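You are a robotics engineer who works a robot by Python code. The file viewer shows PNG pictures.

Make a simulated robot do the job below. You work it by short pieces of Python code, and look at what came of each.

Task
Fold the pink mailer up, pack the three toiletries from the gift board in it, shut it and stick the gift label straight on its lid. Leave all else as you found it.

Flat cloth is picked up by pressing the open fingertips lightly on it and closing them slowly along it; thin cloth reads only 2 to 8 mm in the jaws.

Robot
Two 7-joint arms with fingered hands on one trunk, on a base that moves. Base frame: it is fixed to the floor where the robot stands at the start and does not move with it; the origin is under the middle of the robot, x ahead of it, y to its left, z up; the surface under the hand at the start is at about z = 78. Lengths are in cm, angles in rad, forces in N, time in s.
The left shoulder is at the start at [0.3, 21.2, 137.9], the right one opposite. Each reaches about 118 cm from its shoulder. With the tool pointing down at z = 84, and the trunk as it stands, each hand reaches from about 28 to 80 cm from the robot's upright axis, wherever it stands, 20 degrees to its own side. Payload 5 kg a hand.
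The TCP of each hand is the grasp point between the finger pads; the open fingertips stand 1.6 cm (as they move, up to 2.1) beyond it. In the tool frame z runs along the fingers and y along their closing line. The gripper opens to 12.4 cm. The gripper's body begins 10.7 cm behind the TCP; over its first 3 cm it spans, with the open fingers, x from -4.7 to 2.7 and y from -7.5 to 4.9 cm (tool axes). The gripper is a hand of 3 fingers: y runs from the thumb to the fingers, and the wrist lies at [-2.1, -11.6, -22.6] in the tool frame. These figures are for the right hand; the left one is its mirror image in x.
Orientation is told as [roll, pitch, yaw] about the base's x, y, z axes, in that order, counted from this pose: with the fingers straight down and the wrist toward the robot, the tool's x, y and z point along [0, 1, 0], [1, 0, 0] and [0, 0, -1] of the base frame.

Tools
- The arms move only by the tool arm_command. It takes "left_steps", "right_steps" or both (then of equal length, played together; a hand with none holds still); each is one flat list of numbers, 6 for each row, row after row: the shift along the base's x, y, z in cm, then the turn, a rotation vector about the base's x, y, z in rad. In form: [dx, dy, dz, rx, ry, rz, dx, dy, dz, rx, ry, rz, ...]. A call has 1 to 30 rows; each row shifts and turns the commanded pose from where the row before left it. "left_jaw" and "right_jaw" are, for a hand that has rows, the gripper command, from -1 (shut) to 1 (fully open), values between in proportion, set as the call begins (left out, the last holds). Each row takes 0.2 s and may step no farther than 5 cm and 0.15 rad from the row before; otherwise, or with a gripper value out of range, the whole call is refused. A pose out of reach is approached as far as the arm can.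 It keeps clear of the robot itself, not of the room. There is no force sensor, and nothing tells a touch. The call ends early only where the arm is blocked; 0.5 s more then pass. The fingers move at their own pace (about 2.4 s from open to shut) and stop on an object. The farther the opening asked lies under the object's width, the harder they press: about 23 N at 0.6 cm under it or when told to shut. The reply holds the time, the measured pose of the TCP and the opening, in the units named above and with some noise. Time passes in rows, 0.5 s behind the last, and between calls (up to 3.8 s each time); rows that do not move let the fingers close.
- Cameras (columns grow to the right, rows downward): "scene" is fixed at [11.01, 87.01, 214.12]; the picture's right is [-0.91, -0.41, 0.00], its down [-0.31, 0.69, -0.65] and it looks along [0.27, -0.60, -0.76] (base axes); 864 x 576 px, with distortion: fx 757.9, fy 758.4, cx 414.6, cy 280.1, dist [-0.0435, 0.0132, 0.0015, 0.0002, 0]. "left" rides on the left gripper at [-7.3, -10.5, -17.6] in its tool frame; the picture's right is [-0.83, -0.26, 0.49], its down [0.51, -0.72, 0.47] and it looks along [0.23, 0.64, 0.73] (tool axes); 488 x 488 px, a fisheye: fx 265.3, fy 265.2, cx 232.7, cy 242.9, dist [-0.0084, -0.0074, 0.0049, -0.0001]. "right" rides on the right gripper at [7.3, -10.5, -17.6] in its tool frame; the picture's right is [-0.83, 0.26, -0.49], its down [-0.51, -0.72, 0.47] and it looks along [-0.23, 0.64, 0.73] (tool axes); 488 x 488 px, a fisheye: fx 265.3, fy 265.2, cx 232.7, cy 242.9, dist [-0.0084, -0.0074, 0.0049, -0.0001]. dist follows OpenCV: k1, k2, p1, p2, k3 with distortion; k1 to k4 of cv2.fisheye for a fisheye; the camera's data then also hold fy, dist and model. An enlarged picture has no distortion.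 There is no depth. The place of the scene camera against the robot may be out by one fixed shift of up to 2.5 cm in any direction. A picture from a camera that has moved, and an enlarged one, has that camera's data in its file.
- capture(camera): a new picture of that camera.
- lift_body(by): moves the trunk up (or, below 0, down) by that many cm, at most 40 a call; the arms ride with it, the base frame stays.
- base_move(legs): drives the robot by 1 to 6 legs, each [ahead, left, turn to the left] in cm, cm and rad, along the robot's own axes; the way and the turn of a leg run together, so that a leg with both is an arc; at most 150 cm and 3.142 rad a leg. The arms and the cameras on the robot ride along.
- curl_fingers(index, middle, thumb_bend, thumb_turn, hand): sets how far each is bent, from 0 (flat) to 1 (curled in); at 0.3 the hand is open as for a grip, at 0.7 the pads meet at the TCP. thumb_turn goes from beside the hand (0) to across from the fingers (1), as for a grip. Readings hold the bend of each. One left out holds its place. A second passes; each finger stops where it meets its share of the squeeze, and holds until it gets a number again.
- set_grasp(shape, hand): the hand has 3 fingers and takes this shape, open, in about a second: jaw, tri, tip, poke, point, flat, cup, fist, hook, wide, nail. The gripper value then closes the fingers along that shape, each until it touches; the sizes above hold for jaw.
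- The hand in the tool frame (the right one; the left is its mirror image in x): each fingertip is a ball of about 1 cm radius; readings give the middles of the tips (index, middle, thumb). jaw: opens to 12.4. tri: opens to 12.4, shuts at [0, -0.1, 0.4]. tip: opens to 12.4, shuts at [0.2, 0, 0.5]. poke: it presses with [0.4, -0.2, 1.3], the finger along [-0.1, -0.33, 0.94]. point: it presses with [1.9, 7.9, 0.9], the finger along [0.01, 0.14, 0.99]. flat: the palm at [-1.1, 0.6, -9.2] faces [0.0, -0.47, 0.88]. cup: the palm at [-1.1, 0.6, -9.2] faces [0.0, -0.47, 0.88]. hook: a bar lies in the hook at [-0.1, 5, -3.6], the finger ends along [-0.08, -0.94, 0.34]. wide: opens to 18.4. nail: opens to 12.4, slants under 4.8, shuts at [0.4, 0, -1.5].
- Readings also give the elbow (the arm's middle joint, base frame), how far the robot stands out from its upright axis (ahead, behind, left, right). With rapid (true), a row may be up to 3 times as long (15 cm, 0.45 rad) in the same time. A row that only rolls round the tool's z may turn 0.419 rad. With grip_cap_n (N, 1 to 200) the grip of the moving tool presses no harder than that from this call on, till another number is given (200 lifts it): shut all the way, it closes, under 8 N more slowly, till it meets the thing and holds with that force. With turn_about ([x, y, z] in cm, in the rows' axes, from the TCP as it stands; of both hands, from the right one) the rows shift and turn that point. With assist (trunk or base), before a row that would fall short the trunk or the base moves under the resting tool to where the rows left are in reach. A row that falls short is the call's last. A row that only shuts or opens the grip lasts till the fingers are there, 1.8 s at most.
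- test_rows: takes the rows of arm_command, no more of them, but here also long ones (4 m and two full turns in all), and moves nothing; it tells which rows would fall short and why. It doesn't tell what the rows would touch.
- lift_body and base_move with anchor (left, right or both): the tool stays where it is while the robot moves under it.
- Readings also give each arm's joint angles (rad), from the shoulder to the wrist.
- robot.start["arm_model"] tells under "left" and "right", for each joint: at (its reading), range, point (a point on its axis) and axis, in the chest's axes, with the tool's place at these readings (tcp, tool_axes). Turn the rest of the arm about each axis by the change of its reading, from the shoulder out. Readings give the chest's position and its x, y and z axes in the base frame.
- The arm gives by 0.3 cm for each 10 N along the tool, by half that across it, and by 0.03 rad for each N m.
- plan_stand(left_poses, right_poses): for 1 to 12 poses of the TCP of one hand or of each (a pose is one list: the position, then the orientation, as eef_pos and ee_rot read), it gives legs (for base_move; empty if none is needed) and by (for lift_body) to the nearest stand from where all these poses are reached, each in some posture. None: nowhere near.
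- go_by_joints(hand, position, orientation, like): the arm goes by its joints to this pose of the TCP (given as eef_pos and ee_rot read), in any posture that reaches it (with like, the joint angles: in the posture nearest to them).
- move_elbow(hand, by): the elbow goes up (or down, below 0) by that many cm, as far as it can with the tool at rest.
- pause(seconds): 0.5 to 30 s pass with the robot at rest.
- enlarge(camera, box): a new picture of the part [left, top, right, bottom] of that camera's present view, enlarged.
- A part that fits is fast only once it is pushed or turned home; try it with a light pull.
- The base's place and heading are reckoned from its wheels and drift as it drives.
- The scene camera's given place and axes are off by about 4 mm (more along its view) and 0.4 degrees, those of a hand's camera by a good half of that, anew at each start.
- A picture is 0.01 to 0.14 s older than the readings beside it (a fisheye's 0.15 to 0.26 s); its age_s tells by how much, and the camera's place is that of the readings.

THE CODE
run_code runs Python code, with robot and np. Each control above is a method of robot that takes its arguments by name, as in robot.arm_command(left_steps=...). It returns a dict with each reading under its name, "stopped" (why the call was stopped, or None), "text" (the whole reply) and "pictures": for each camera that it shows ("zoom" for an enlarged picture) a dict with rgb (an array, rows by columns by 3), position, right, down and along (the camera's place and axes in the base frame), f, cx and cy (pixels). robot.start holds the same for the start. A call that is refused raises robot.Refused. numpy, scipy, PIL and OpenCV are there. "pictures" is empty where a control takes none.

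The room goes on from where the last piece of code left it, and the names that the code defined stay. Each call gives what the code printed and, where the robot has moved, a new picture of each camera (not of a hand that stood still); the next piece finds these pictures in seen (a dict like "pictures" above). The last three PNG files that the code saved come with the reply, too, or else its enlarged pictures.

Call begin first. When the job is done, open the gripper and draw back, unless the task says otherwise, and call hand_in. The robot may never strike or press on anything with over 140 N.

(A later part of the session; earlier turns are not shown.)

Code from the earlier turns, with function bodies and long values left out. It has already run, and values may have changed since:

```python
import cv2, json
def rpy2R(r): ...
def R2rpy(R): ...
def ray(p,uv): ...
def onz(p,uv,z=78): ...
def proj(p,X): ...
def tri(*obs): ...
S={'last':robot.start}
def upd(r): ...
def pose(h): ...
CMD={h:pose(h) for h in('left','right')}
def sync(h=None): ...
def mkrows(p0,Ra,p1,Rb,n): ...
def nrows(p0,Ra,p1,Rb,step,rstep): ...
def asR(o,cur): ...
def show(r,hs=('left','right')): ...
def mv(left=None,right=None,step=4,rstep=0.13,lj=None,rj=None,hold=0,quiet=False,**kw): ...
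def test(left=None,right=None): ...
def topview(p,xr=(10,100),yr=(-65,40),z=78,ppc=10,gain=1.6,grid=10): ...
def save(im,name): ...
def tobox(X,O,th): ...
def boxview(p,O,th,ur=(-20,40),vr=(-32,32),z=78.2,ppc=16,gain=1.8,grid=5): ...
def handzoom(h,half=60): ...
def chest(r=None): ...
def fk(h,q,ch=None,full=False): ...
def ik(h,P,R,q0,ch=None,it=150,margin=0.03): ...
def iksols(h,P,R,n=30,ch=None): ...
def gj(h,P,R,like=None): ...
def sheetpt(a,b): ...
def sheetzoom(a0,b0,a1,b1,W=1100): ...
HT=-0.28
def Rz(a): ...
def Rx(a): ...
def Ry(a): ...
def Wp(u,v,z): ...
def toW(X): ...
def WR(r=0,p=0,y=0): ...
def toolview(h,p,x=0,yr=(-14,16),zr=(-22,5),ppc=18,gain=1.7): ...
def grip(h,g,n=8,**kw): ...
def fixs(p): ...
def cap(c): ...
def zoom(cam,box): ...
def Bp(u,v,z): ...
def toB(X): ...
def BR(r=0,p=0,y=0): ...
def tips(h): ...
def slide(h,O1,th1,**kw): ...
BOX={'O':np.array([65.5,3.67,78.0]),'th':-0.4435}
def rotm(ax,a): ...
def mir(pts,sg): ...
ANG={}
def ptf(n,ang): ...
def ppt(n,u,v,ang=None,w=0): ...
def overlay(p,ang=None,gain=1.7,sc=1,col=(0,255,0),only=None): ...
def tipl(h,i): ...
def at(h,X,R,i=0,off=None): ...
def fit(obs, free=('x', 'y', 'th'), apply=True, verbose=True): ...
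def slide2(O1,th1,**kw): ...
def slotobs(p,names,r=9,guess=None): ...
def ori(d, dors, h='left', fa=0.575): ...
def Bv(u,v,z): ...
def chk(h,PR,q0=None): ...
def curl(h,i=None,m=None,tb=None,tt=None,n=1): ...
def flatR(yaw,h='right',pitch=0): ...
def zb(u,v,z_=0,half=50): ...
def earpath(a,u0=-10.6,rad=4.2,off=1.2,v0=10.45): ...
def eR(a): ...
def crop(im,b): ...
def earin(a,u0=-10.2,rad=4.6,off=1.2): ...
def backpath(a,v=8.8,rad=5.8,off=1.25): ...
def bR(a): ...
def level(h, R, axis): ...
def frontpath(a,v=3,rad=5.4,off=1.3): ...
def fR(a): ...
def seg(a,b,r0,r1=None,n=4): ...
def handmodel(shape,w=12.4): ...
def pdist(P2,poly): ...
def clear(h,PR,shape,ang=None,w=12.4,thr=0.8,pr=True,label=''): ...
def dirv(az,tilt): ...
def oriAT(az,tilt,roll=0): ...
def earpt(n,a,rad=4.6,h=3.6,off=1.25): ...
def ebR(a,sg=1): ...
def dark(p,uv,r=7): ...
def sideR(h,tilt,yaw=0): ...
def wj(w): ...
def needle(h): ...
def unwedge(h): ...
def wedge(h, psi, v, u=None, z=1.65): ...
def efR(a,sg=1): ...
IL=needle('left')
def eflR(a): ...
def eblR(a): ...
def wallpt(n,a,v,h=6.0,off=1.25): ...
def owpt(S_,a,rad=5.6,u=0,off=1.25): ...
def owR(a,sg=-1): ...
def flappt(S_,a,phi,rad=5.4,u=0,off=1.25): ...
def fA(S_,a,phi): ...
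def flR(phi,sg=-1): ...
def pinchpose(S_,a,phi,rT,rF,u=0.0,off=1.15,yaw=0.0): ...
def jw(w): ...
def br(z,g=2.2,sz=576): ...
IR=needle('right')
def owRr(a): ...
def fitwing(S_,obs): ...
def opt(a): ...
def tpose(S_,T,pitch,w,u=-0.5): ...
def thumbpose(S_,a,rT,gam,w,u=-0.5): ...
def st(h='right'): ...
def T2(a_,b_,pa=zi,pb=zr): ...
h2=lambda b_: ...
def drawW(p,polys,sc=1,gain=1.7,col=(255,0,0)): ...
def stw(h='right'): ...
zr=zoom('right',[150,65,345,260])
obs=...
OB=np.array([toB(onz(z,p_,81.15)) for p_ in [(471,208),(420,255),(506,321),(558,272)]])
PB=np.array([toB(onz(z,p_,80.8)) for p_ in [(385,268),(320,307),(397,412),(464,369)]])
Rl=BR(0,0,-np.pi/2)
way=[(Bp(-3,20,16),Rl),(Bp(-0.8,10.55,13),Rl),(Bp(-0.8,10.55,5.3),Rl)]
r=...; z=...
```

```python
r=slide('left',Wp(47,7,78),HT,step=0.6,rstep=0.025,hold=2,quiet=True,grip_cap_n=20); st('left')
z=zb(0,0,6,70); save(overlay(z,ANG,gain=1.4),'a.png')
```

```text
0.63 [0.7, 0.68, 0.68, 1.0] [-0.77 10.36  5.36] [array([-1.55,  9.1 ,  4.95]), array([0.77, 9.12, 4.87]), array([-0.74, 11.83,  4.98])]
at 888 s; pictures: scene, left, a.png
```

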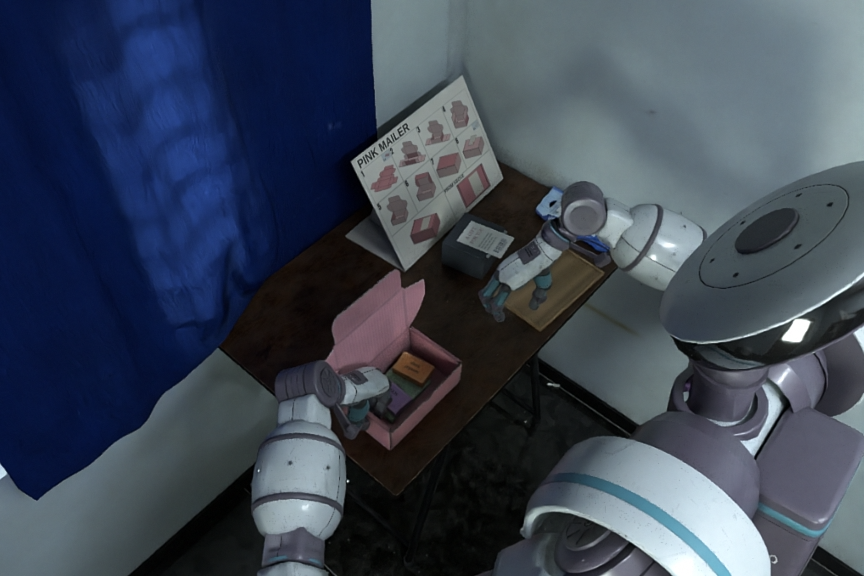

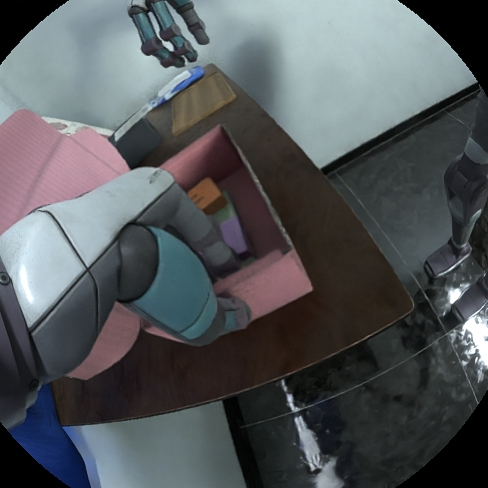

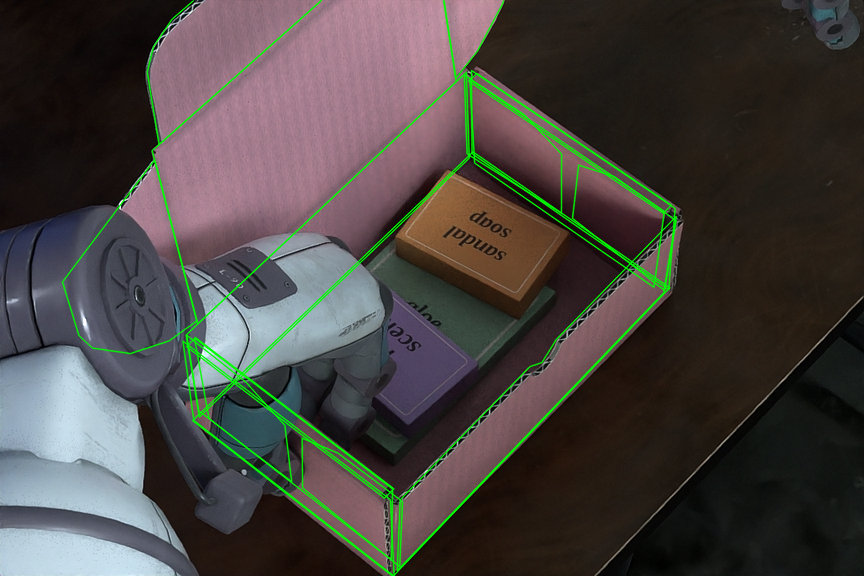

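```python
Ra=BR(0,0,np.pi/2+0.08); Rb_=BR(0,0,np.pi/2-0.08)
way=[(Bp(-2,-12,15),Ra),(Bp(0.7,-4.7,12),Ra),(Bp(0.7,-4.7,6),Ra)]
for x in way+[(Bp(0.7,-2.9,4.5),Rb_)]: clear('right',x,'jaw',w=0.5,thr=1.2)
r=mv(right=way,rj=jw(0.4),step=2.5,hold=2,quiet=True); st()
r=mv(right=(Bp(0.7,-4.7,4.45),Ra),step=0.4,hold=1,quiet=True); st()
r=mv(right=(Bp(0.55,-2.85,4.45),Rb_),step=0.3,hold=1,quiet=True); st()
r=mv(right=[(Bp(0.55,-2.9,7),Rb_),(Bp(0,-4,12),Rb_),(Bp(-3,-16,16),Ra)],step=2,hold=1,quiet=True); st()
z=zb(0,0,6,70); save(overlay(z,ANG,gain=1.5,only=('base',)),'a.png')
```

```text
[]
 []
 []
 []
0.35 [0.69, 0.68, 0.69, 1.0] [ 0.77 -4.86  6.16] [array([-0.14, -3.7 ,  5.7 ]), array([ 2.26, -3.52,  5.67]), array([ 0.92, -6.14,  5.77])]
0.64 [0.69, 0.68, 0.68, 1.0] [ 0.7  -4.82  4.88] [array([-0.21, -3.67,  4.42]), array([ 2.19, -3.49,  4.39]), array([ 0.76, -6.08,  4.55])]
0.42 [0.69, 0.69, 0.69, 1.0] [ 0.71 -3.    4.95] [array([-0.09, -1.72,  4.49]), array([ 2.25, -1.97,  4.45]), array([ 0.66, -4.52,  4.54])]
0.49 [0.69, 0.69, 0.68, 1.0] [ -3.06 -16.07  16.16] [array([ -4.05, -14.94,  15.71]), array([ -1.71, -14.81,  15.66]), array([ -2.88, -17.35,  15.84])]
at 898 s; pictures: scene, right, a.png
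```

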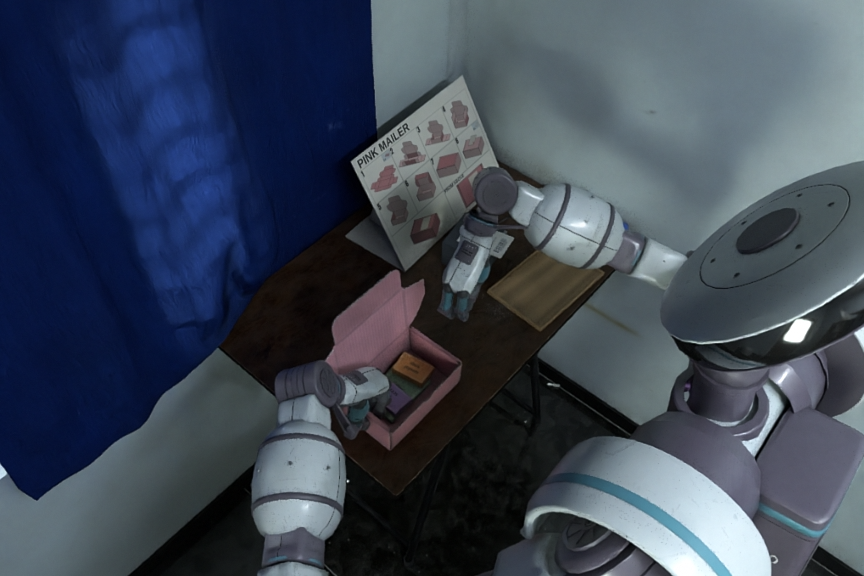

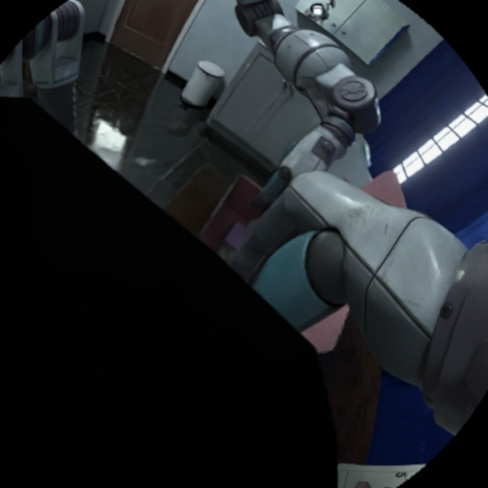

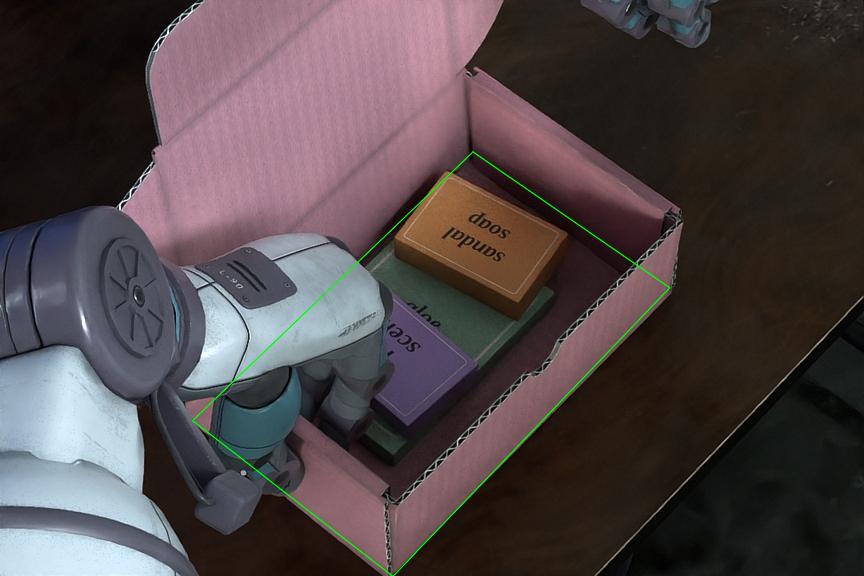

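```python
r=S['last']; print(r['right_joint angles'],toW(np.array(r['right_elbow'])))
print([ (j['range']) for j in robot.start['arm_model']['right']['joints']] if 'joints' in robot.start['arm_model']['right'] else robot.start['arm_model']['right'])
```

```text
[0.497, 0.698, -0.319, 1.855, 1.41, -1.637, -1.073] [  8.03 -36.7  103.82]
{'at': [0.27227, 0.5126, 0.13648, 2.04745, 0.51522, -1.56085, 0.12008], 'range': [[-1.15192, 2.96706], [-0.40143, 2.56563], [-2.56563, 2.56563], [0.03491, 2.51327], [-2.86234, 2.86234], [-2.00713, 2.00713], [-3.00197, 3.00197]], 'point': [[2.0, -12.8, 0.0], [2.0, -21.17, 0.0], [5.36, -28.21, -12.05], [16.57, -45.06, -38.97], [29.1, -45.13, -31.51], [50.85, -41.54, -11.12], [54.65, -41.54, -15.1]], 'axis': [[0.0, -1.0, 0.0], [-0.9632, 0.0, -0.2689], [0.2343, -0.4904, -0.8394], [-0.2617, -0.8634, 0.4314], [0.7244, 0.1197, 0.6789], [0.0866, -0.9928, 0.0826], [0.6912, 0.0002, -0.7227]], 'slides': [False, False, False, False, False, False, False], 'tcp': [64.99, -39.4, -32.16], 'tool_axes': [[-0.0001, 1.0, 0.0001], [0.9931, 0.0001, 0.1171], [0.1171, 0.0001, -0.9931]]}
at 898 s; pictures: none, as the robot has not moved
```

```python
r=upd(robot.move_elbow(hand='right',by=10)); print(r['right_joint angles'],toW(np.array(r['right_elbow'])))
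r=mv(right=way[1:],step=2.5,hold=2,quiet=True); st()
for z_ in (4.8,4.45,4.15):
    r=mv(right=(Bp(0.7,-4.7,z_),Ra),step=0.4,hold=1,quiet=True); st()
z=zb(0,-4,4,40); save(np.clip(z['rgb']*2.0,0,255).astype(np.uint8),'a.png')
zl=zoom('left',[150,110,290,250]); save(np.clip(zl['rgb']*2.0,0,255).astype(np.uint8),'b.png')
```

```text
[0.696, 0.939, -0.689, 1.859, 1.607, -1.346, -1.051] [  9.8  -43.87 113.16]
0.48 [0.69, 0.69, 0.68, 1.0] [ 0.69 -4.75  6.13] [array([-0.31, -3.62,  5.68]), array([ 2.04, -3.49,  5.63]), array([ 0.87, -6.03,  5.81])]
0.48 [0.69, 0.69, 0.68, 1.0] [ 0.68 -4.82  4.97] [array([-0.31, -3.68,  4.52]), array([ 2.04, -3.55,  4.47]), array([ 0.87, -6.1 ,  4.65])]
0.49 [0.69, 0.69, 0.68, 1.0] [ 0.65 -4.84  4.88] [array([-0.34, -3.7 ,  4.43]), array([ 2.01, -3.58,  4.38]), array([ 0.83, -6.12,  4.56])]
0.18 [0.69, 0.69, 0.7, 1.0] [ 0.62 -4.88  4.91] [array([-0.3 , -3.73,  4.39]), array([ 1.97, -3.62,  4.4 ]), array([ 0.74, -6.08,  4.53])]
at 905 s; pictures: scene, right, a.png, b.png
```

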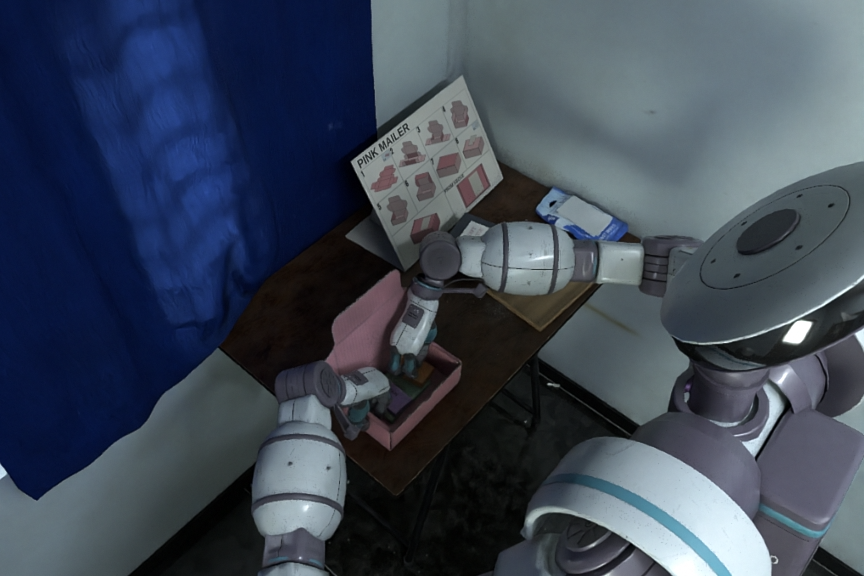

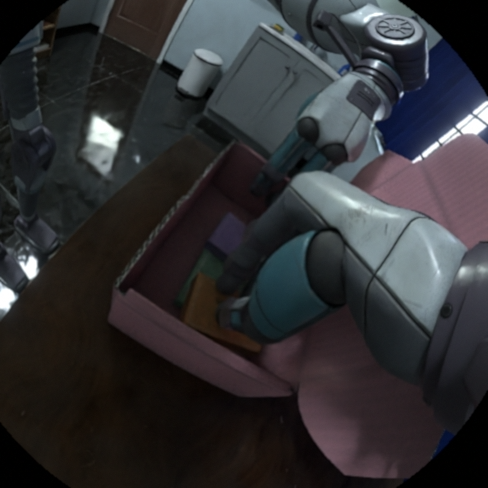

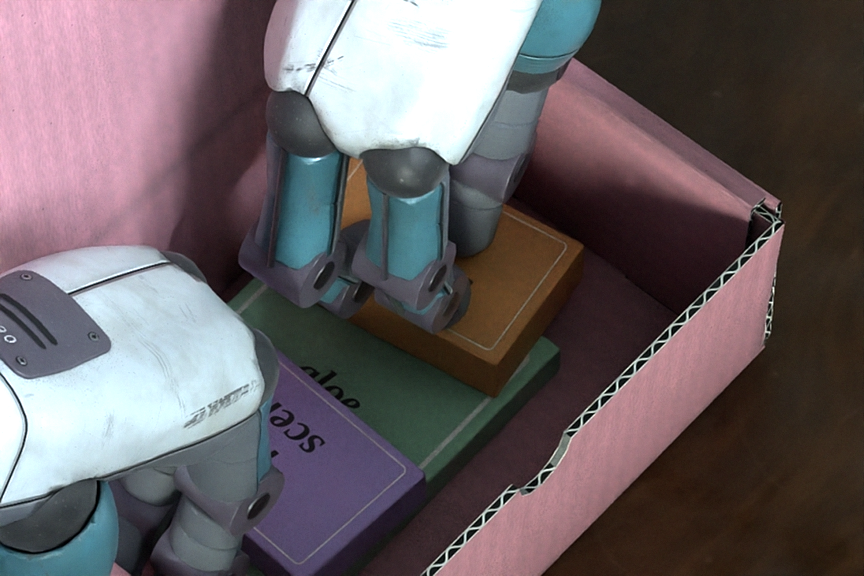

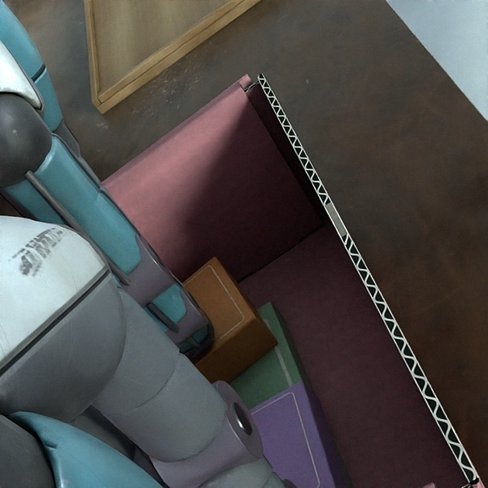

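```python
r=mv(right=[(Bp(0.7,-4.7,6),Ra),(Bp(0.3,-9.5,13),Ra)],step=2,quiet=True)
Ra=BR(0,-0.2,np.pi/2+0.08); Rb_=BR(0,-0.2,np.pi/2-0.08); off=np.array([-0.35,5.5,0.45])
pp=lambda u,v,z_,R_:(Bp(u,v,z_)-R_@off,R_)
for x in (pp(1.4,-4.6,12,Ra),pp(1.4,-4.6,4.2,Ra),pp(1.3,-2.7,4.2,Rb_)): clear('right',x,'jaw',w=9,thr=1.2)
r=mv(right=pp(1.4,-4.6,13,Ra),rj=jw(9),step=2,hold=6,quiet=True); st()
r=mv(right=pp(1.4,-4.6,5,Ra),step=1.5,hold=1,quiet=True); st()
r=mv(right=pp(1.4,-4.6,3.95,Ra),step=0.4,hold=1,quiet=True); st()
r=mv(right=pp(1.3,-2.7,3.95,Rb_),step=0.3,hold=1,quiet=True); st()
r=mv(right=[pp(1.3,-2.8,6,Rb_),pp(0.5,-4,13,Rb_),pp(-2,-10,16,Ra)],step=2,hold=1,quiet=True); st()
z=zb(0,0,6,70); save(overlay(z,ANG,gain=1.5,only=('base',)),'a.png')
```

```text
[]
 [('thumb', 'table', 0.95)]
 [('thumb', 'table', 0.95)]
9.17 [0.41, 0.41, 0.4, 0.99] [  1.54 -10.24  12.62] [array([ 0.21, -4.91, 13.22]), array([ 2.64, -4.72, 13.18]), array([  1.99, -15.63,  11.13])]
9.14 [0.41, 0.41, 0.4, 0.99] [  1.41 -10.27   4.58] [array([ 0.08, -4.94,  5.19]), array([ 2.61, -4.67,  5.18]), array([  1.86, -15.65,   3.08])]
9.14 [0.41, 0.41, 0.4, 0.99] [  1.4  -10.2    3.65] [array([ 0.06, -4.88,  4.31]), array([ 2.47, -4.61,  4.41]), array([  1.86, -15.56,   2.1 ])]
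9.25 [0.41, 0.4, 0.4, 0.99] [ 0.51 -8.25  3.67] [array([ 0.02, -2.78,  4.3 ]), array([ 2.54, -2.84,  4.28]), array([  0.12, -13.63,   2.14])]
9.21 [0.41, 0.41, 0.4, 0.99] [ -1.93 -15.69  15.5 ] [array([ -3.25, -10.36,  16.1 ]), array([ -0.82, -10.15,  16.31]), array([ -1.49, -21.08,  14.02])]
at 917 s; pictures: scene, right, a.png
```

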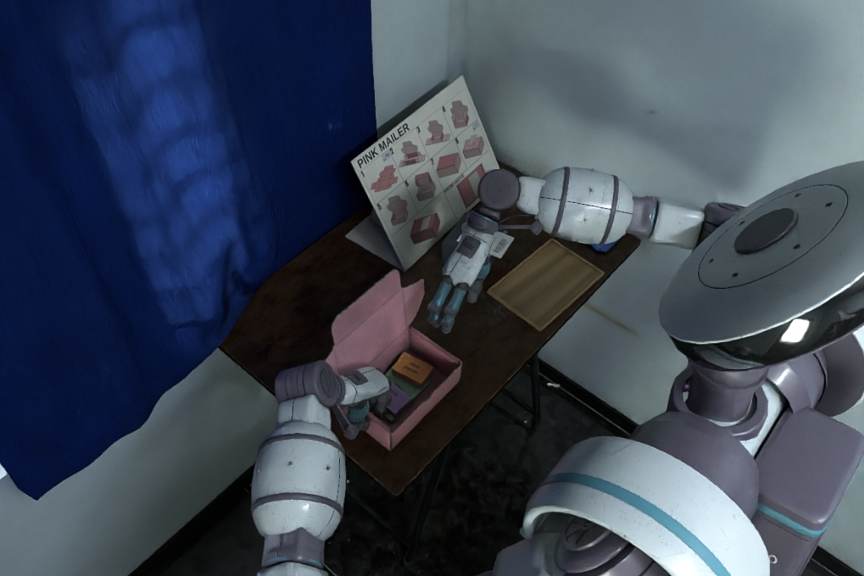

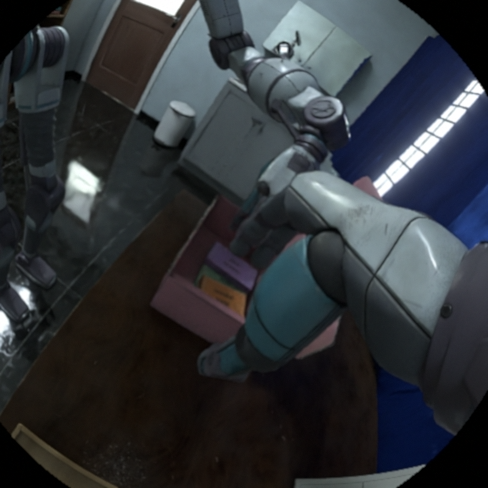

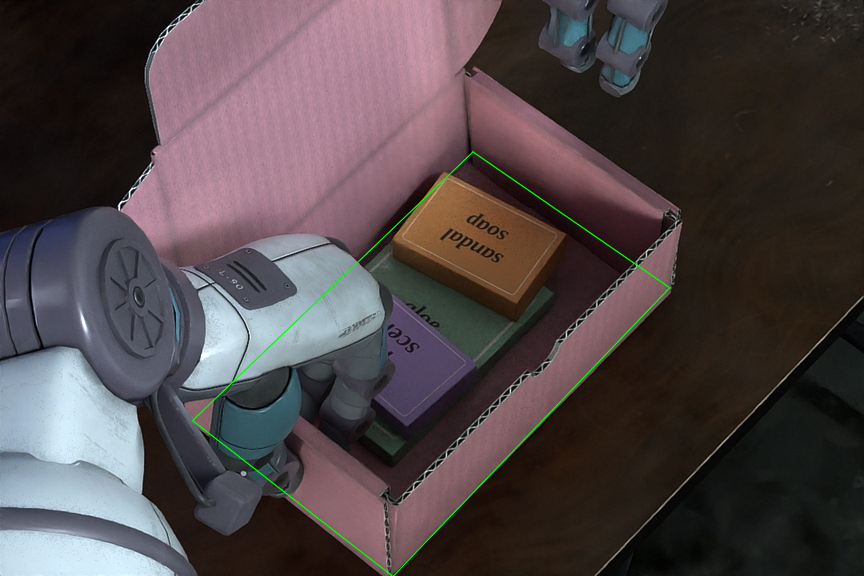

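```python
def NP(h,X,az,tilt,roll=0): return at(h,X,oriAT(az,tilt,roll),off=IR if h=='right' else IL)
def sph(h,PR,shape='needle',w=4):
    M=handmodel(shape,w); sx=np.array([1 if h=='right' else -1,1,1])
    L_=[(p,c,r_) for p,sp in M.items() for c,r_ in sp]
    return [p for p,_,_ in L_],np.array([PR[0]+PR[1]@(c*sx) for _,c,_ in L_]),np.array([r_ for _,_,r_ in L_])
def hh(PL,PRr_,sl='needle',sr='needle',wl=4,wr=4):
    nl,cl,rl=sph('left',PL,sl,wl); nr,cr,rr=sph('right',PRr_,sr,wr)
    D_=np.linalg.norm(cl[:,None]-cr[None],axis=2)-rl[:,None]-rr[None]; i,j=np.unravel_index(D_.argmin(),D_.shape)
    return round(float(D_.min()),1),nl[i],nr[j]
for tl_ in (50,60,70):
    x=NP('right',Bp(1.3,-4.8,4.2),90,tl_,0); clear('right',x,'needle',thr=1.2,label=f'nudge {tl_}'); x=NP('right',Bp(1.3,-2.9,4.2),90,tl_,0); clear('right',x,'needle',thr=1.2); chk('right',x); print(hh(CMD['left'],x,'jaw',wl=0.7))
```

```text
nudge 50 [('palm', 'dR', 0.89), ('middle', 'oR', 0.93), ('middle', 'rR', 0.93)]
 [('palm', 'lid', 0.83), ('palm', 'dR', 0.83), ('middle', 'eBR', -0.49), ('middle', 'oR', -0.85), ('middle', 'rR', -0.85), ('middle', 'iR', -0.3)]
right e 0.0 q [ 0.81  0.76 -0.91  1.65  1.24 -1.35 -0.93] mg 0.66 elbow [-31.33 -44.71  32.11] wrist [  5.06 -19.53  29.74]
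(8.7, 'middle', 'index')
nudge 60 [('palm', 'lid', 0.98), ('palm', 'dR', 0.97), ('middle', 'oR', 0.94), ('middle', 'rR', 0.94)]
 [('palm', 'lid', 0.96), ('middle', 'eBR', 0.67), ('middle', 'oR', 0.54), ('middle', 'rR', 0.45), ('middle', 'iR', 0.45)]
right e 0.0 q [ 0.89  0.73 -1.    1.69  1.12 -1.47 -0.8 ] mg 0.54 elbow [-28.71 -43.51  33.25] wrist [  5.06 -14.84  32.24]
(8.8, 'middle', 'index')
nudge 70 [('palm', 'lid', 1.05)]
 [('palm', 'lid', 1.05)]
right e 0.0 q [ 0.96  0.68 -1.08  1.71  1.02 -1.61 -0.7 ] mg 0.4 elbow [-25.86 -41.52  34.16] wrist [ 5.06 -9.79 33.89]
(8.5, 'middle', 'index')
at 917 s; pictures: none, as the robot has not moved
```

```python
r=mv(right=(Bp(-5,-24,20),BR(0,0.2,1.2)),step=3,quiet=True)
IRn=needle('right')
x=[NP('right',Bp(*p_),82,60,0) for p_ in ((0,-8,14),(1.0,-4.8,11),(1.0,-4.8,5.2),(1.0,-4.8,3.95),(0.9,-3.1,3.95),(0.9,-3.3,7),(0,-5,14))]
for y_ in x: clear('right',y_,'needle',thr=0.8)
r=test(right=x)
if 'every row' in r['text']:
    r=mv(right=x[:3],step=2.5,hold=1,quiet=True); st()
    r=mv(right=x[3],step=0.4,hold=1,quiet=True); st()
    r=mv(right=x[4],step=0.3,hold=1,quiet=True); st()
    r=mv(right=x[5:],step=2,hold=1,quiet=True); st()
    zl=zoom('left',[150,110,290,250]); save(np.clip(zl['rgb']*2.0,0,255).astype(np.uint8),'b.png')
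    z=zb(0,0,6,70); save(overlay(z,ANG,gain=1.5,only=('base',)),'a.png')
```

```text
needle right [0.0, 0.93, 1.0, 1.0] [[1.64, 11.85, -2.95], [-1.3, -0.45, -5.67], [0.87, -0.25, -4.95]]
 []
 []
 []
 []
 [('middle', 'eBR', 0.49), ('middle', 'oR', 0.2), ('middle', 'rR', 0.2), ('middle', 'iR', 0.35)]
 []
 []
every row is in reach
right fingertips at the last pose, as now bent (base frame): [[48.1, 5.7, 92.1], [46.8, -4.3, 100.1], [44.8, -3.6, 99.4]]
10.84 [0.0, 0.93, 1.0, 1.0] [  0.95 -16.99   8.  ] [array([ 1.01, -4.98,  5.26]), array([  2.54, -15.03,  13.26]), array([  0.37, -14.87,  12.53])]
10.89 [0.0, 0.93, 1.0, 1.0] [  0.89 -16.87   6.84] [array([ 0.94, -4.82,  4.22]), array([  2.48, -14.93,  12.11]), array([  0.31, -14.76,  11.37])]
10.81 [0.01, 0.94, 1.0, 1.0] [  0.74 -15.41   7.01] [array([ 0.92, -3.27,  4.54]), array([  2.36, -13.68,  12.61]), array([  0.15, -13.34,  11.55])]
10.83 [0.01, 0.93, 1.0, 1.0] [ -0.11 -17.12  16.89] [array([-0.11, -5.1 , 14.31]), array([  1.56, -15.25,  22.27]), array([ -0.7 , -15.01,  21.42])]
at 935 s; pictures: scene, right, b.png, a.png
```

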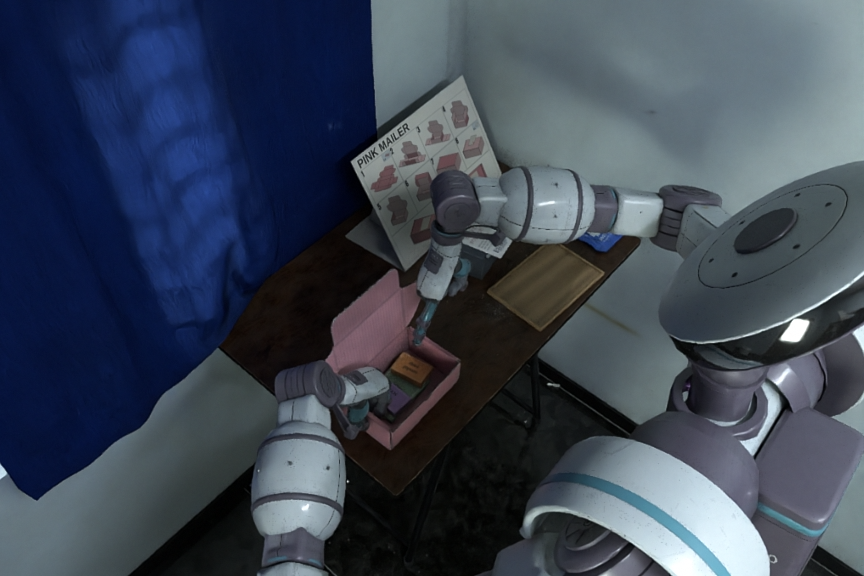

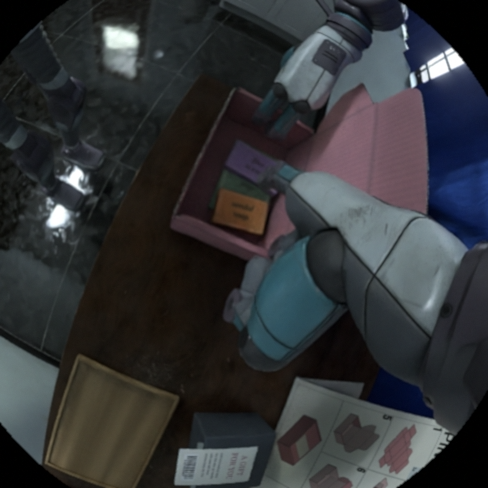

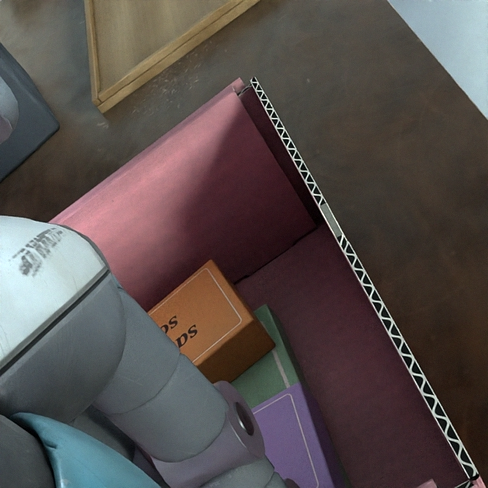

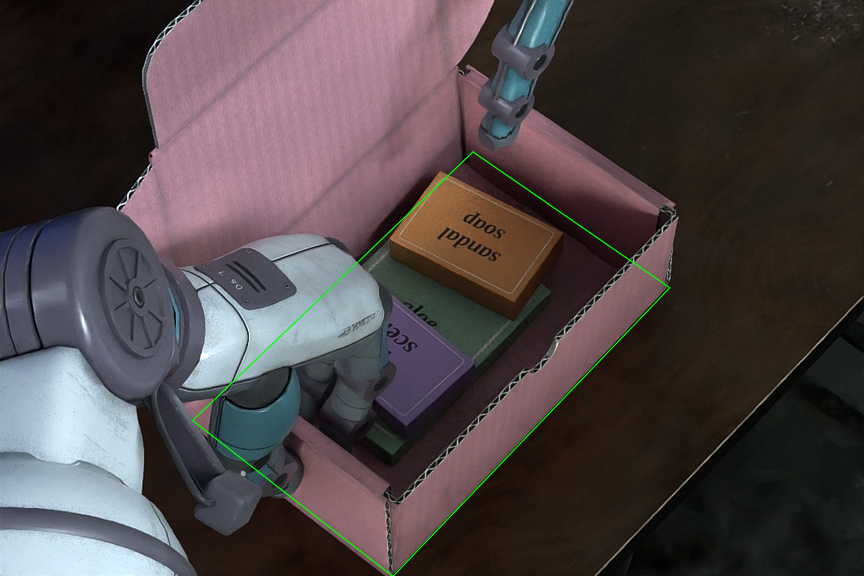

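```python
x=[NP('right',Bp(*p_),82,69,0) for p_ in ((0.9,-4.8,11),(1.0,-4.8,5.0),(1.0,-4.8,3.85),(0.9,-3.1,3.85),(0.9,-3.3,7),(0,-5,14))]
for y_ in x: clear('right',y_,'needle',thr=1.0)
r=mv(right=x[:2],step=2.5,hold=1,quiet=True); st()
r=mv(right=x[2],step=0.4,hold=1,quiet=True); st()
r=mv(right=x[3],step=0.3,hold=1,quiet=True); st()
r=mv(right=x[4:],step=2,hold=1,quiet=True); st()
z=zb(0,0,6,70); save(overlay(z,ANG,gain=1.5,only=('base',)),'a.png')
```

```text
[]
 []
 []
 []
 []
 []
10.8 [0.01, 0.93, 1.0, 1.0] [  0.96 -16.41   9.55] [array([ 0.84, -4.93,  5.16]), array([  2.75, -13.73,  14.53]), array([  0.47, -13.63,  13.71])]
10.71 [0.02, 0.93, 1.0, 1.0] [  1.08 -16.26   8.47] [array([ 1.07, -4.97,  4.01]), array([  2.86, -13.61,  13.47]), array([  0.58, -13.51,  12.65])]
10.76 [0.01, 0.93, 1.0, 1.0] [  0.86 -14.79   8.5 ] [array([ 0.87, -3.39,  3.99]), array([  2.66, -12.12,  13.49]), array([  0.38, -12.02,  12.67])]
10.87 [0.0, 0.93, 1.0, 1.0] [ -0.07 -16.46  18.6 ] [array([-0.09, -4.91, 14.09]), array([  1.72, -13.77,  23.58]), array([ -0.56, -13.67,  22.76])]
at 942 s; pictures: scene, right, a.png
```

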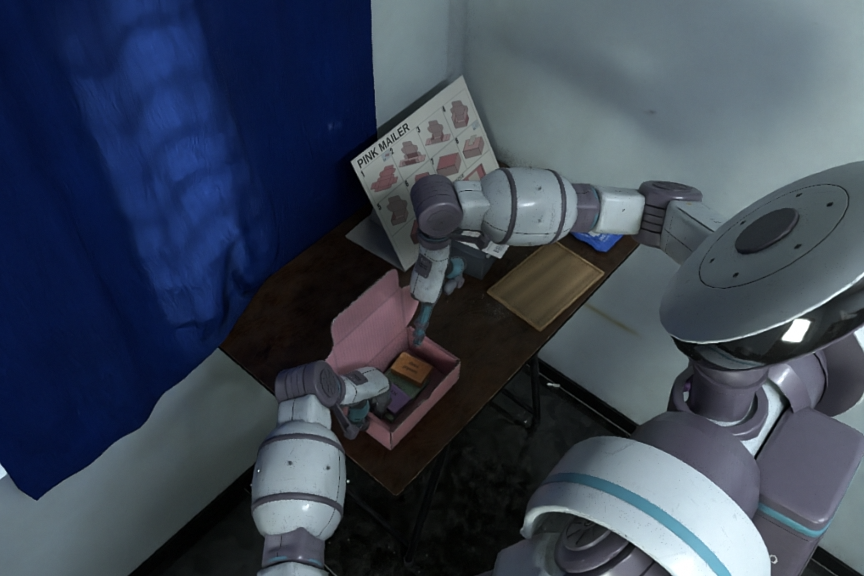

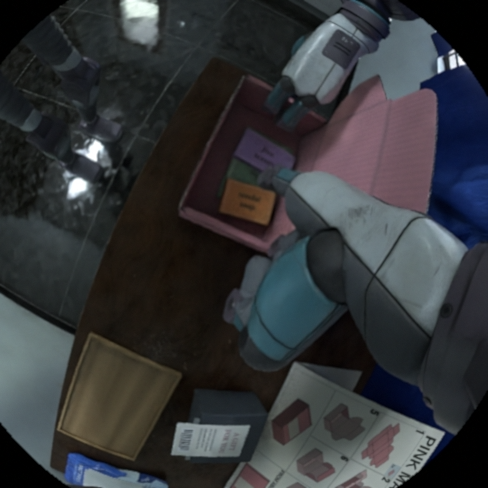

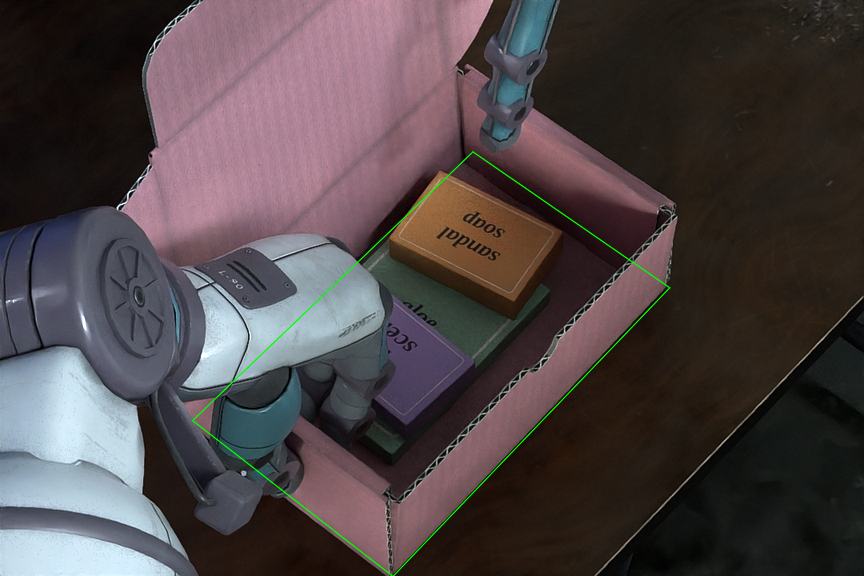

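```python
Pl,Rl=CMD['left']
r=mv(left=(Pl,Rl),lj=jw(3.6),hold=4,quiet=True,grip_cap_n=200)
r=mv(left=[(Pl+[0,0,8],Rl),(Bp(-10,30,17),BR(0,0.2,-1.2))],right=[CMD['right'],NP('right',Bp(-6,-12,18),50,50,0)],step=2.5,quiet=True)
ILn=needle('left')
z=zb(1,0,9,90); save(np.clip(z['rgb']*1.5,0,255).astype(np.uint8),'a.png')
zl=zoom('left',[110,60,330,280]); save(cv2.resize(np.clip(zl['rgb']*1.3,0,255).astype(np.uint8),None,fx=2,fy=2,interpolation=cv2.INTER_CUBIC),'b.png')
zr=zoom('right',[130,60,370,300]); save(cv2.resize(np.clip(zr['rgb']*1.5,0,255).astype(np.uint8),None,fx=2,fy=2,interpolation=cv2.INTER_CUBIC),'c.png')
```

```text
needle left [0.0, 0.93, 1.0, 1.0] [[-1.73, 12.22, -3.4], [1.32, -0.44, -5.71], [-0.96, -0.26, -4.99]]
at 959 s; pictures: scene, right, left, a.png, b.png, c.png
```

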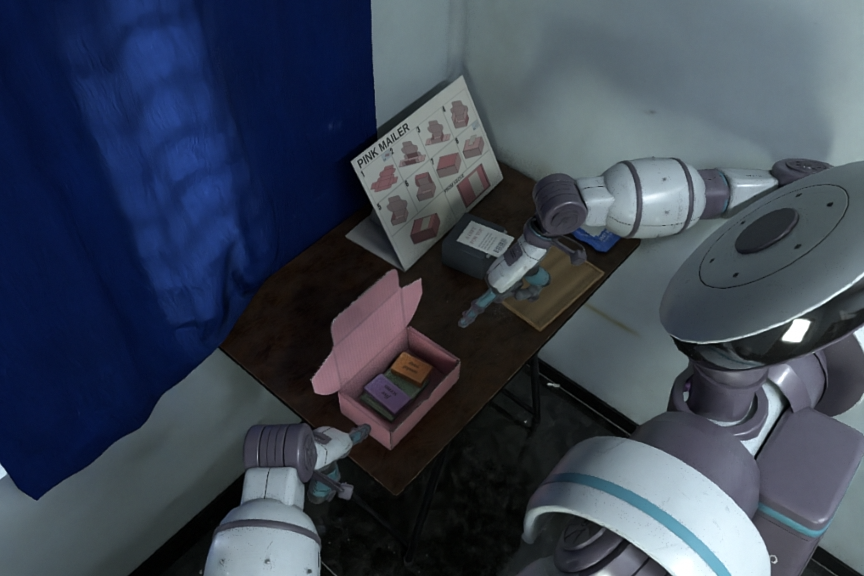

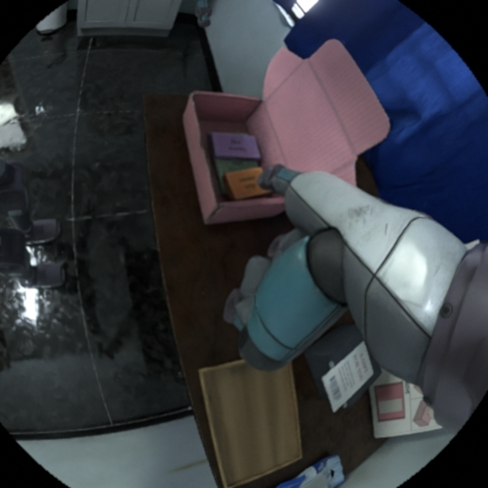

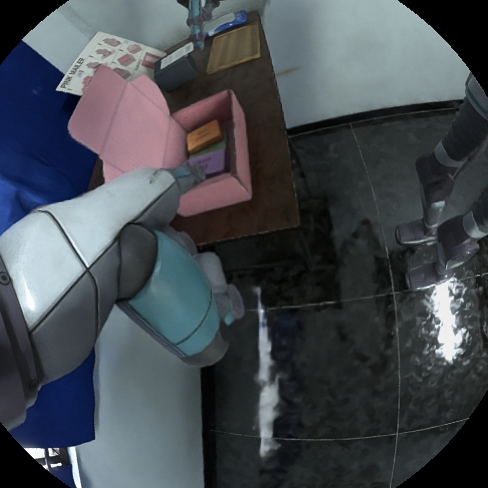

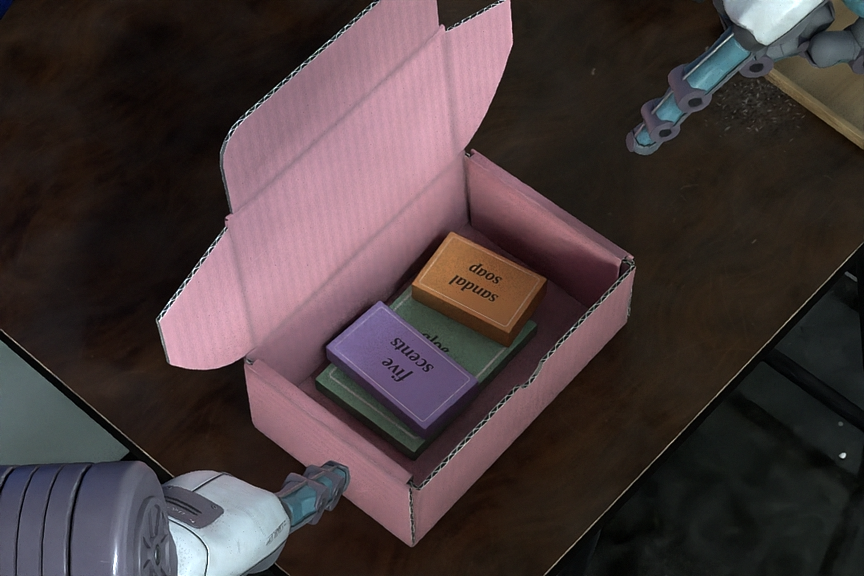

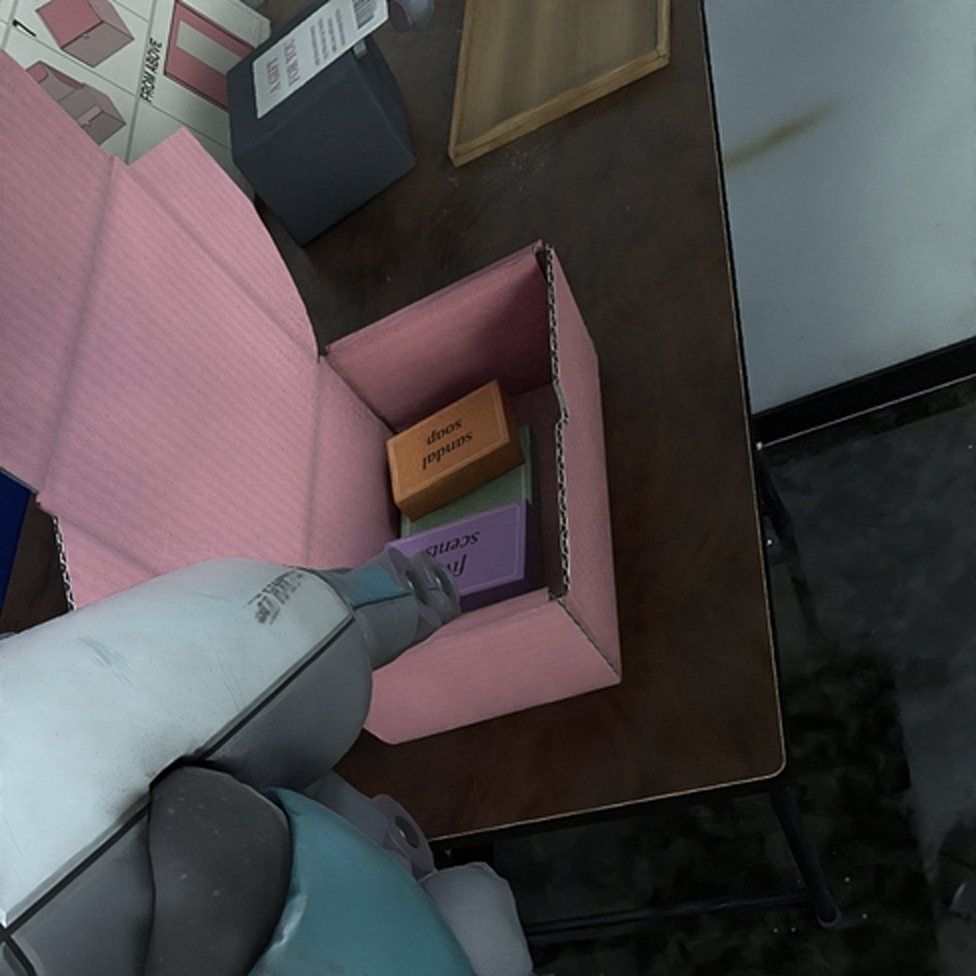

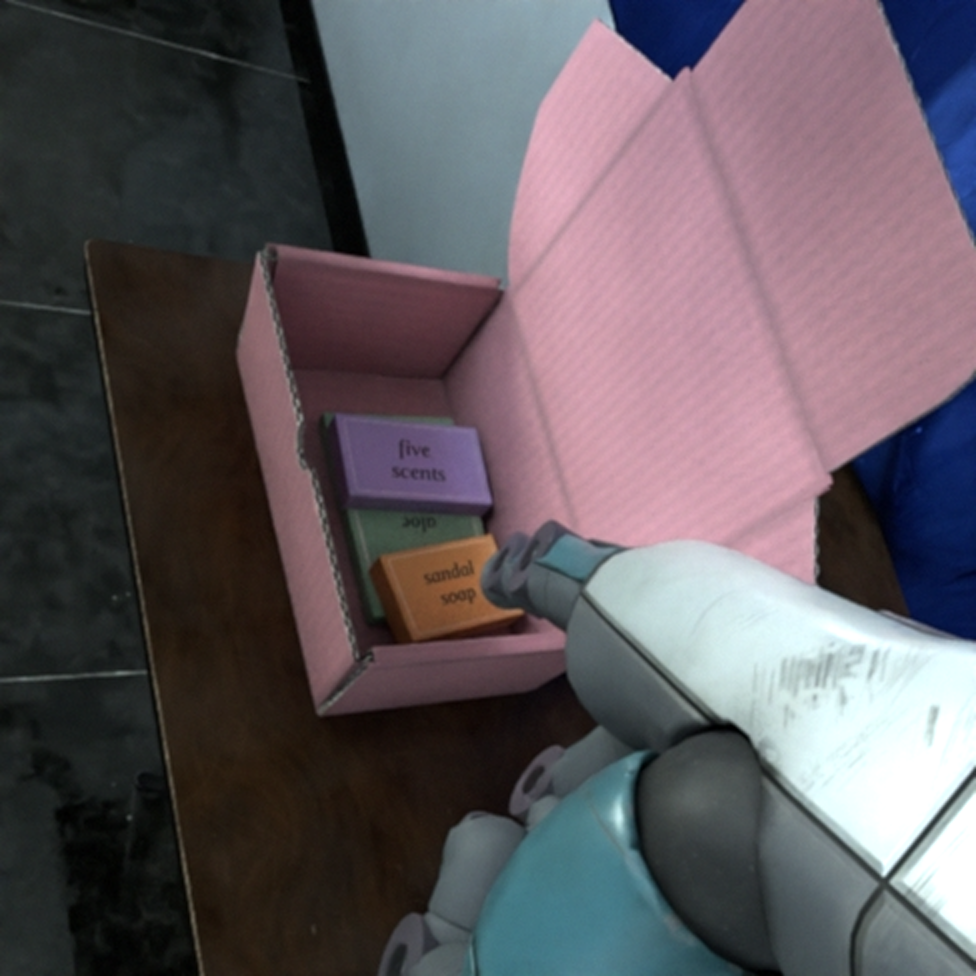

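```python
obs=[(z,'base',-6.8,10.9,(413,546)),(z,'base',6.8,10.9,(252,425)),(z,'base',-6.8,-10.9,(629,319)),(z,'F',-14,-10.45,(634,265)),(z,'F',-14,10.45,(415,489)),(z,'lid',27.15,9.65,(227,217)),(z,'lid',27.15,-9.65,(441,27)),(z,'dL',24.3,16.2,(158,320)),
(zl,'base',-6.8,10.9,h2((621,681))),(zl,'base',6.8,10.9,h2((391,744))),(zl,'F',-14,10.45,h2((566,596))),(zl,'F',-14,-10.45,h2((549,245))),(zl,'lid',27.15,9.65,h2((38,498))),(zl,'lid',27.15,-9.65,h2((117,156))),(zl,'dR',24.3,-16.2,h2((184,127))),
(zr,'base',-6.8,-10.9,h2((319,714))),(zr,'F',-14,10.45,h2((262,252))),(zr,'F',-14,-10.45,h2((357,660))),(zr,'lid',27.15,9.65,h2((687,68))),(zr,'lid',27.15,-9.65,h2((831,481))),(zr,'dL',24.3,16.2,h2((597,20)))]
fit(obs,free=('x','y','th','F','lid','dL','dR'))
r=upd(robot.pause(seconds=1.5)); print(tipl('left',0),tipl('right',0))
IL=tipl('left',0); IR=tipl('right',0)
def dpt(S_,a,s_=8.0,d=4.8,off=1.05,lid=None):
    sg=1 if S_=='L' else -1; A_={**ANG,'d'+S_:a}
    if lid is not None: A_['lid']=lid
    return ppt('d'+S_,14.15+s_,sg*(9.65+d),A_,-off),A_
def barpt(v,s_,off=1.0): return ppt('lid',14.15+s_,v,ANG,off+0.25)
barR=NP('right',barpt(2,9.5),25,40,0); clear('right',barR,'needle',thr=1.5); chk('right',barR)
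q=None
for a_,az in ((-25,-85),(0,-85),(30,-75),(60,-62),(80,-52),(100,-45)):
    X_,A_=dpt('L',a_); x=NP('left',X_,az,20,-70); A_['dL']=max(a_,0); clear('left',x,'needle',A_,thr=1.2,label=f'{a_} {toB(X_).round(1)}'); q=chk('left',x,q); print(hh(x,barR))
```

```text
{'x': 49.713, 'y': 10.547, 'th': -0.28, 'F': 85.845, 'lid': -4.033, 'dL': 0.797, 'dR': -1.904} res [0.04 0.23 0.1  0.05 0.33 0.16 0.28 0.14 0.13 0.11 0.09 0.26 0.21 0.13 0.03 0.03 0.06 0.18 0.21 0.19 0.45] W [47.23  6.97 78.  ] -0.0
[-1.73 12.22 -3.4 ] [ 1.58 11.92 -3.03]
 [('index', 'lid', -0.22)]
right e 0.0 q [ 0.63  0.76 -0.77  2.17  0.65 -1.42  0.55] mg 0.34 elbow [-36.37 -44.82  28.53] wrist [-10.93 -10.22  39.4 ]
-25 [10.6 13.6 15.3] []
left e 0.0 q [ 0.8   0.67 -0.79  1.27  2.03 -1.45 -0.27] mg 0.56 elbow [-29.61  56.08  30.11] wrist [12.23 43.24 23.24]
(9.9, 'index', 'index')
0 [ 8.6 14.4 15.4] [('index', 'dL', -0.43)]
left e 0.0 q [ 0.76  0.71 -0.78  1.33  2.04 -1.44 -0.26] mg 0.57 elbow [-31.33  57.67  30.17] wrist [10.31 44.14 23.42]
(10.3, 'index', 'index')
30 [ 6.1 14.3 15.7] [('index', 'dL', -0.38)]
left e 0.0 q [ 0.61  0.81 -0.73  1.57  2.04 -1.19 -0.12] mg 0.82 elbow [-37.49  61.66  29.93] wrist [ 2.59 43.86 23.65]
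(10.1, 'index', 'index')
60 [ 4.  13.  15.9] [('index', 'dL', -0.41)]
left e 0.0 q [ 0.46  0.9  -0.72  1.82  1.94 -0.85  0.07] mg 0.7 elbow [-43.    64.54  30.41] wrist [-6.09 40.94 23.84]
(9.0, 'index', 'index')
80 [ 3.1 11.5 15.9] [('index', 'dL', -0.43)]
left e 0.0 q [ 0.41  0.94 -0.77  1.96  1.75 -0.59  0.32] mg 0.55 elbow [-45.02  65.65  31.  ] wrist [-11.7   37.33  23.93]
(7.9, 'index', 'index')
100 [ 2.7  9.9 16. ] [('index', 'dL', -0.42)]
left e 0.0 q [ 0.42  0.94 -0.85  2.04  1.43 -0.43  0.67] mg 0.47 elbow [-45.    65.6   30.95] wrist [-15.1   33.67  23.96]
(6.6, 'index', 'index')
at 960 s; pictures: scene
```

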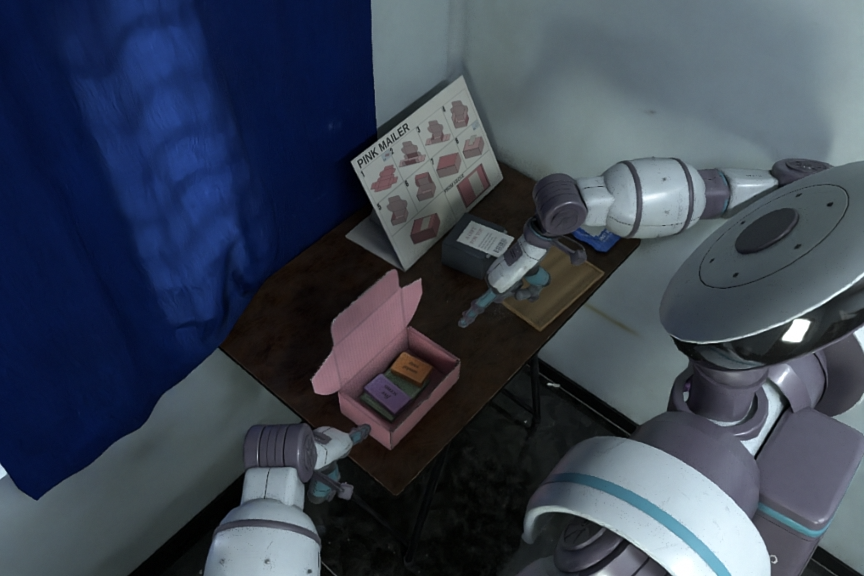

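```python
pr_=cap('right')
print('cabinet foot',[toW(onz(pr_,p_,0)).round(0) for p_ in ((80,35),(168,35))])
wl=[NP('left',Bp(2,22,17),-80,20,-70),NP('left',Bp(11,21,15.5),-85,20,-70),NP('left',dpt('L',-22)[0],-85,20,-70)]
wr=[NP('right',Bp(0,-3,18),30,40,0),NP('right',barpt(2,9.5,3),25,40,0),NP('right',barpt(2,9.5,1.0),25,40,0)]
r=test(left=wl,right=wr)
if 'every row' in r['text']:
    r=mv(left=wl,right=wr,step=2,rstep=0.1,hold=2,quiet=True); st('left'); st('right')
    print(toW(np.array(r['left_elbow'])),toW(np.array(r['right_elbow'])))
    z=zb(3,4,12,90); save(overlay(z,ANG,gain=1.4,only=('base','lid','dL','dR','tuck')),'a.png')
```

```text
cabinet foot [array([  2., 174.,   0.]), array([ 70., 174.,   0.])]
every row is in reach
left fingertips at the last pose, as now bent (base frame): [[63.4, 20.8, 93.3], [62.3, 33.9, 93.1], [60.8, 32.9, 94.8]]
right fingertips at the last pose, as now bent (base frame): [[56.3, 10.6, 95.3], [45.0, 5.8, 99.5], [44.7, 7.9, 98.8]]
10.99 [0.0, 0.93, 1.0, 1.0] [ 1.16 22.47 13.77] [array([10.29, 13.66, 15.46]), array([ 5.6 , 26.02, 15.26]), array([ 4.45, 24.73, 16.92])]
10.88 [0.0, 0.93, 1.0, 1.0] [-3.88 -4.68 15.75] [array([ 6.49,  1.92, 17.35]), array([-3.17, -5.9 , 21.51]), array([-3.94, -3.75, 20.7 ])]
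[ 17.71  63.29 107.95] [ 10.4  -37.97 106.37]
at 965 s; pictures: scene, right, left, a.png
```

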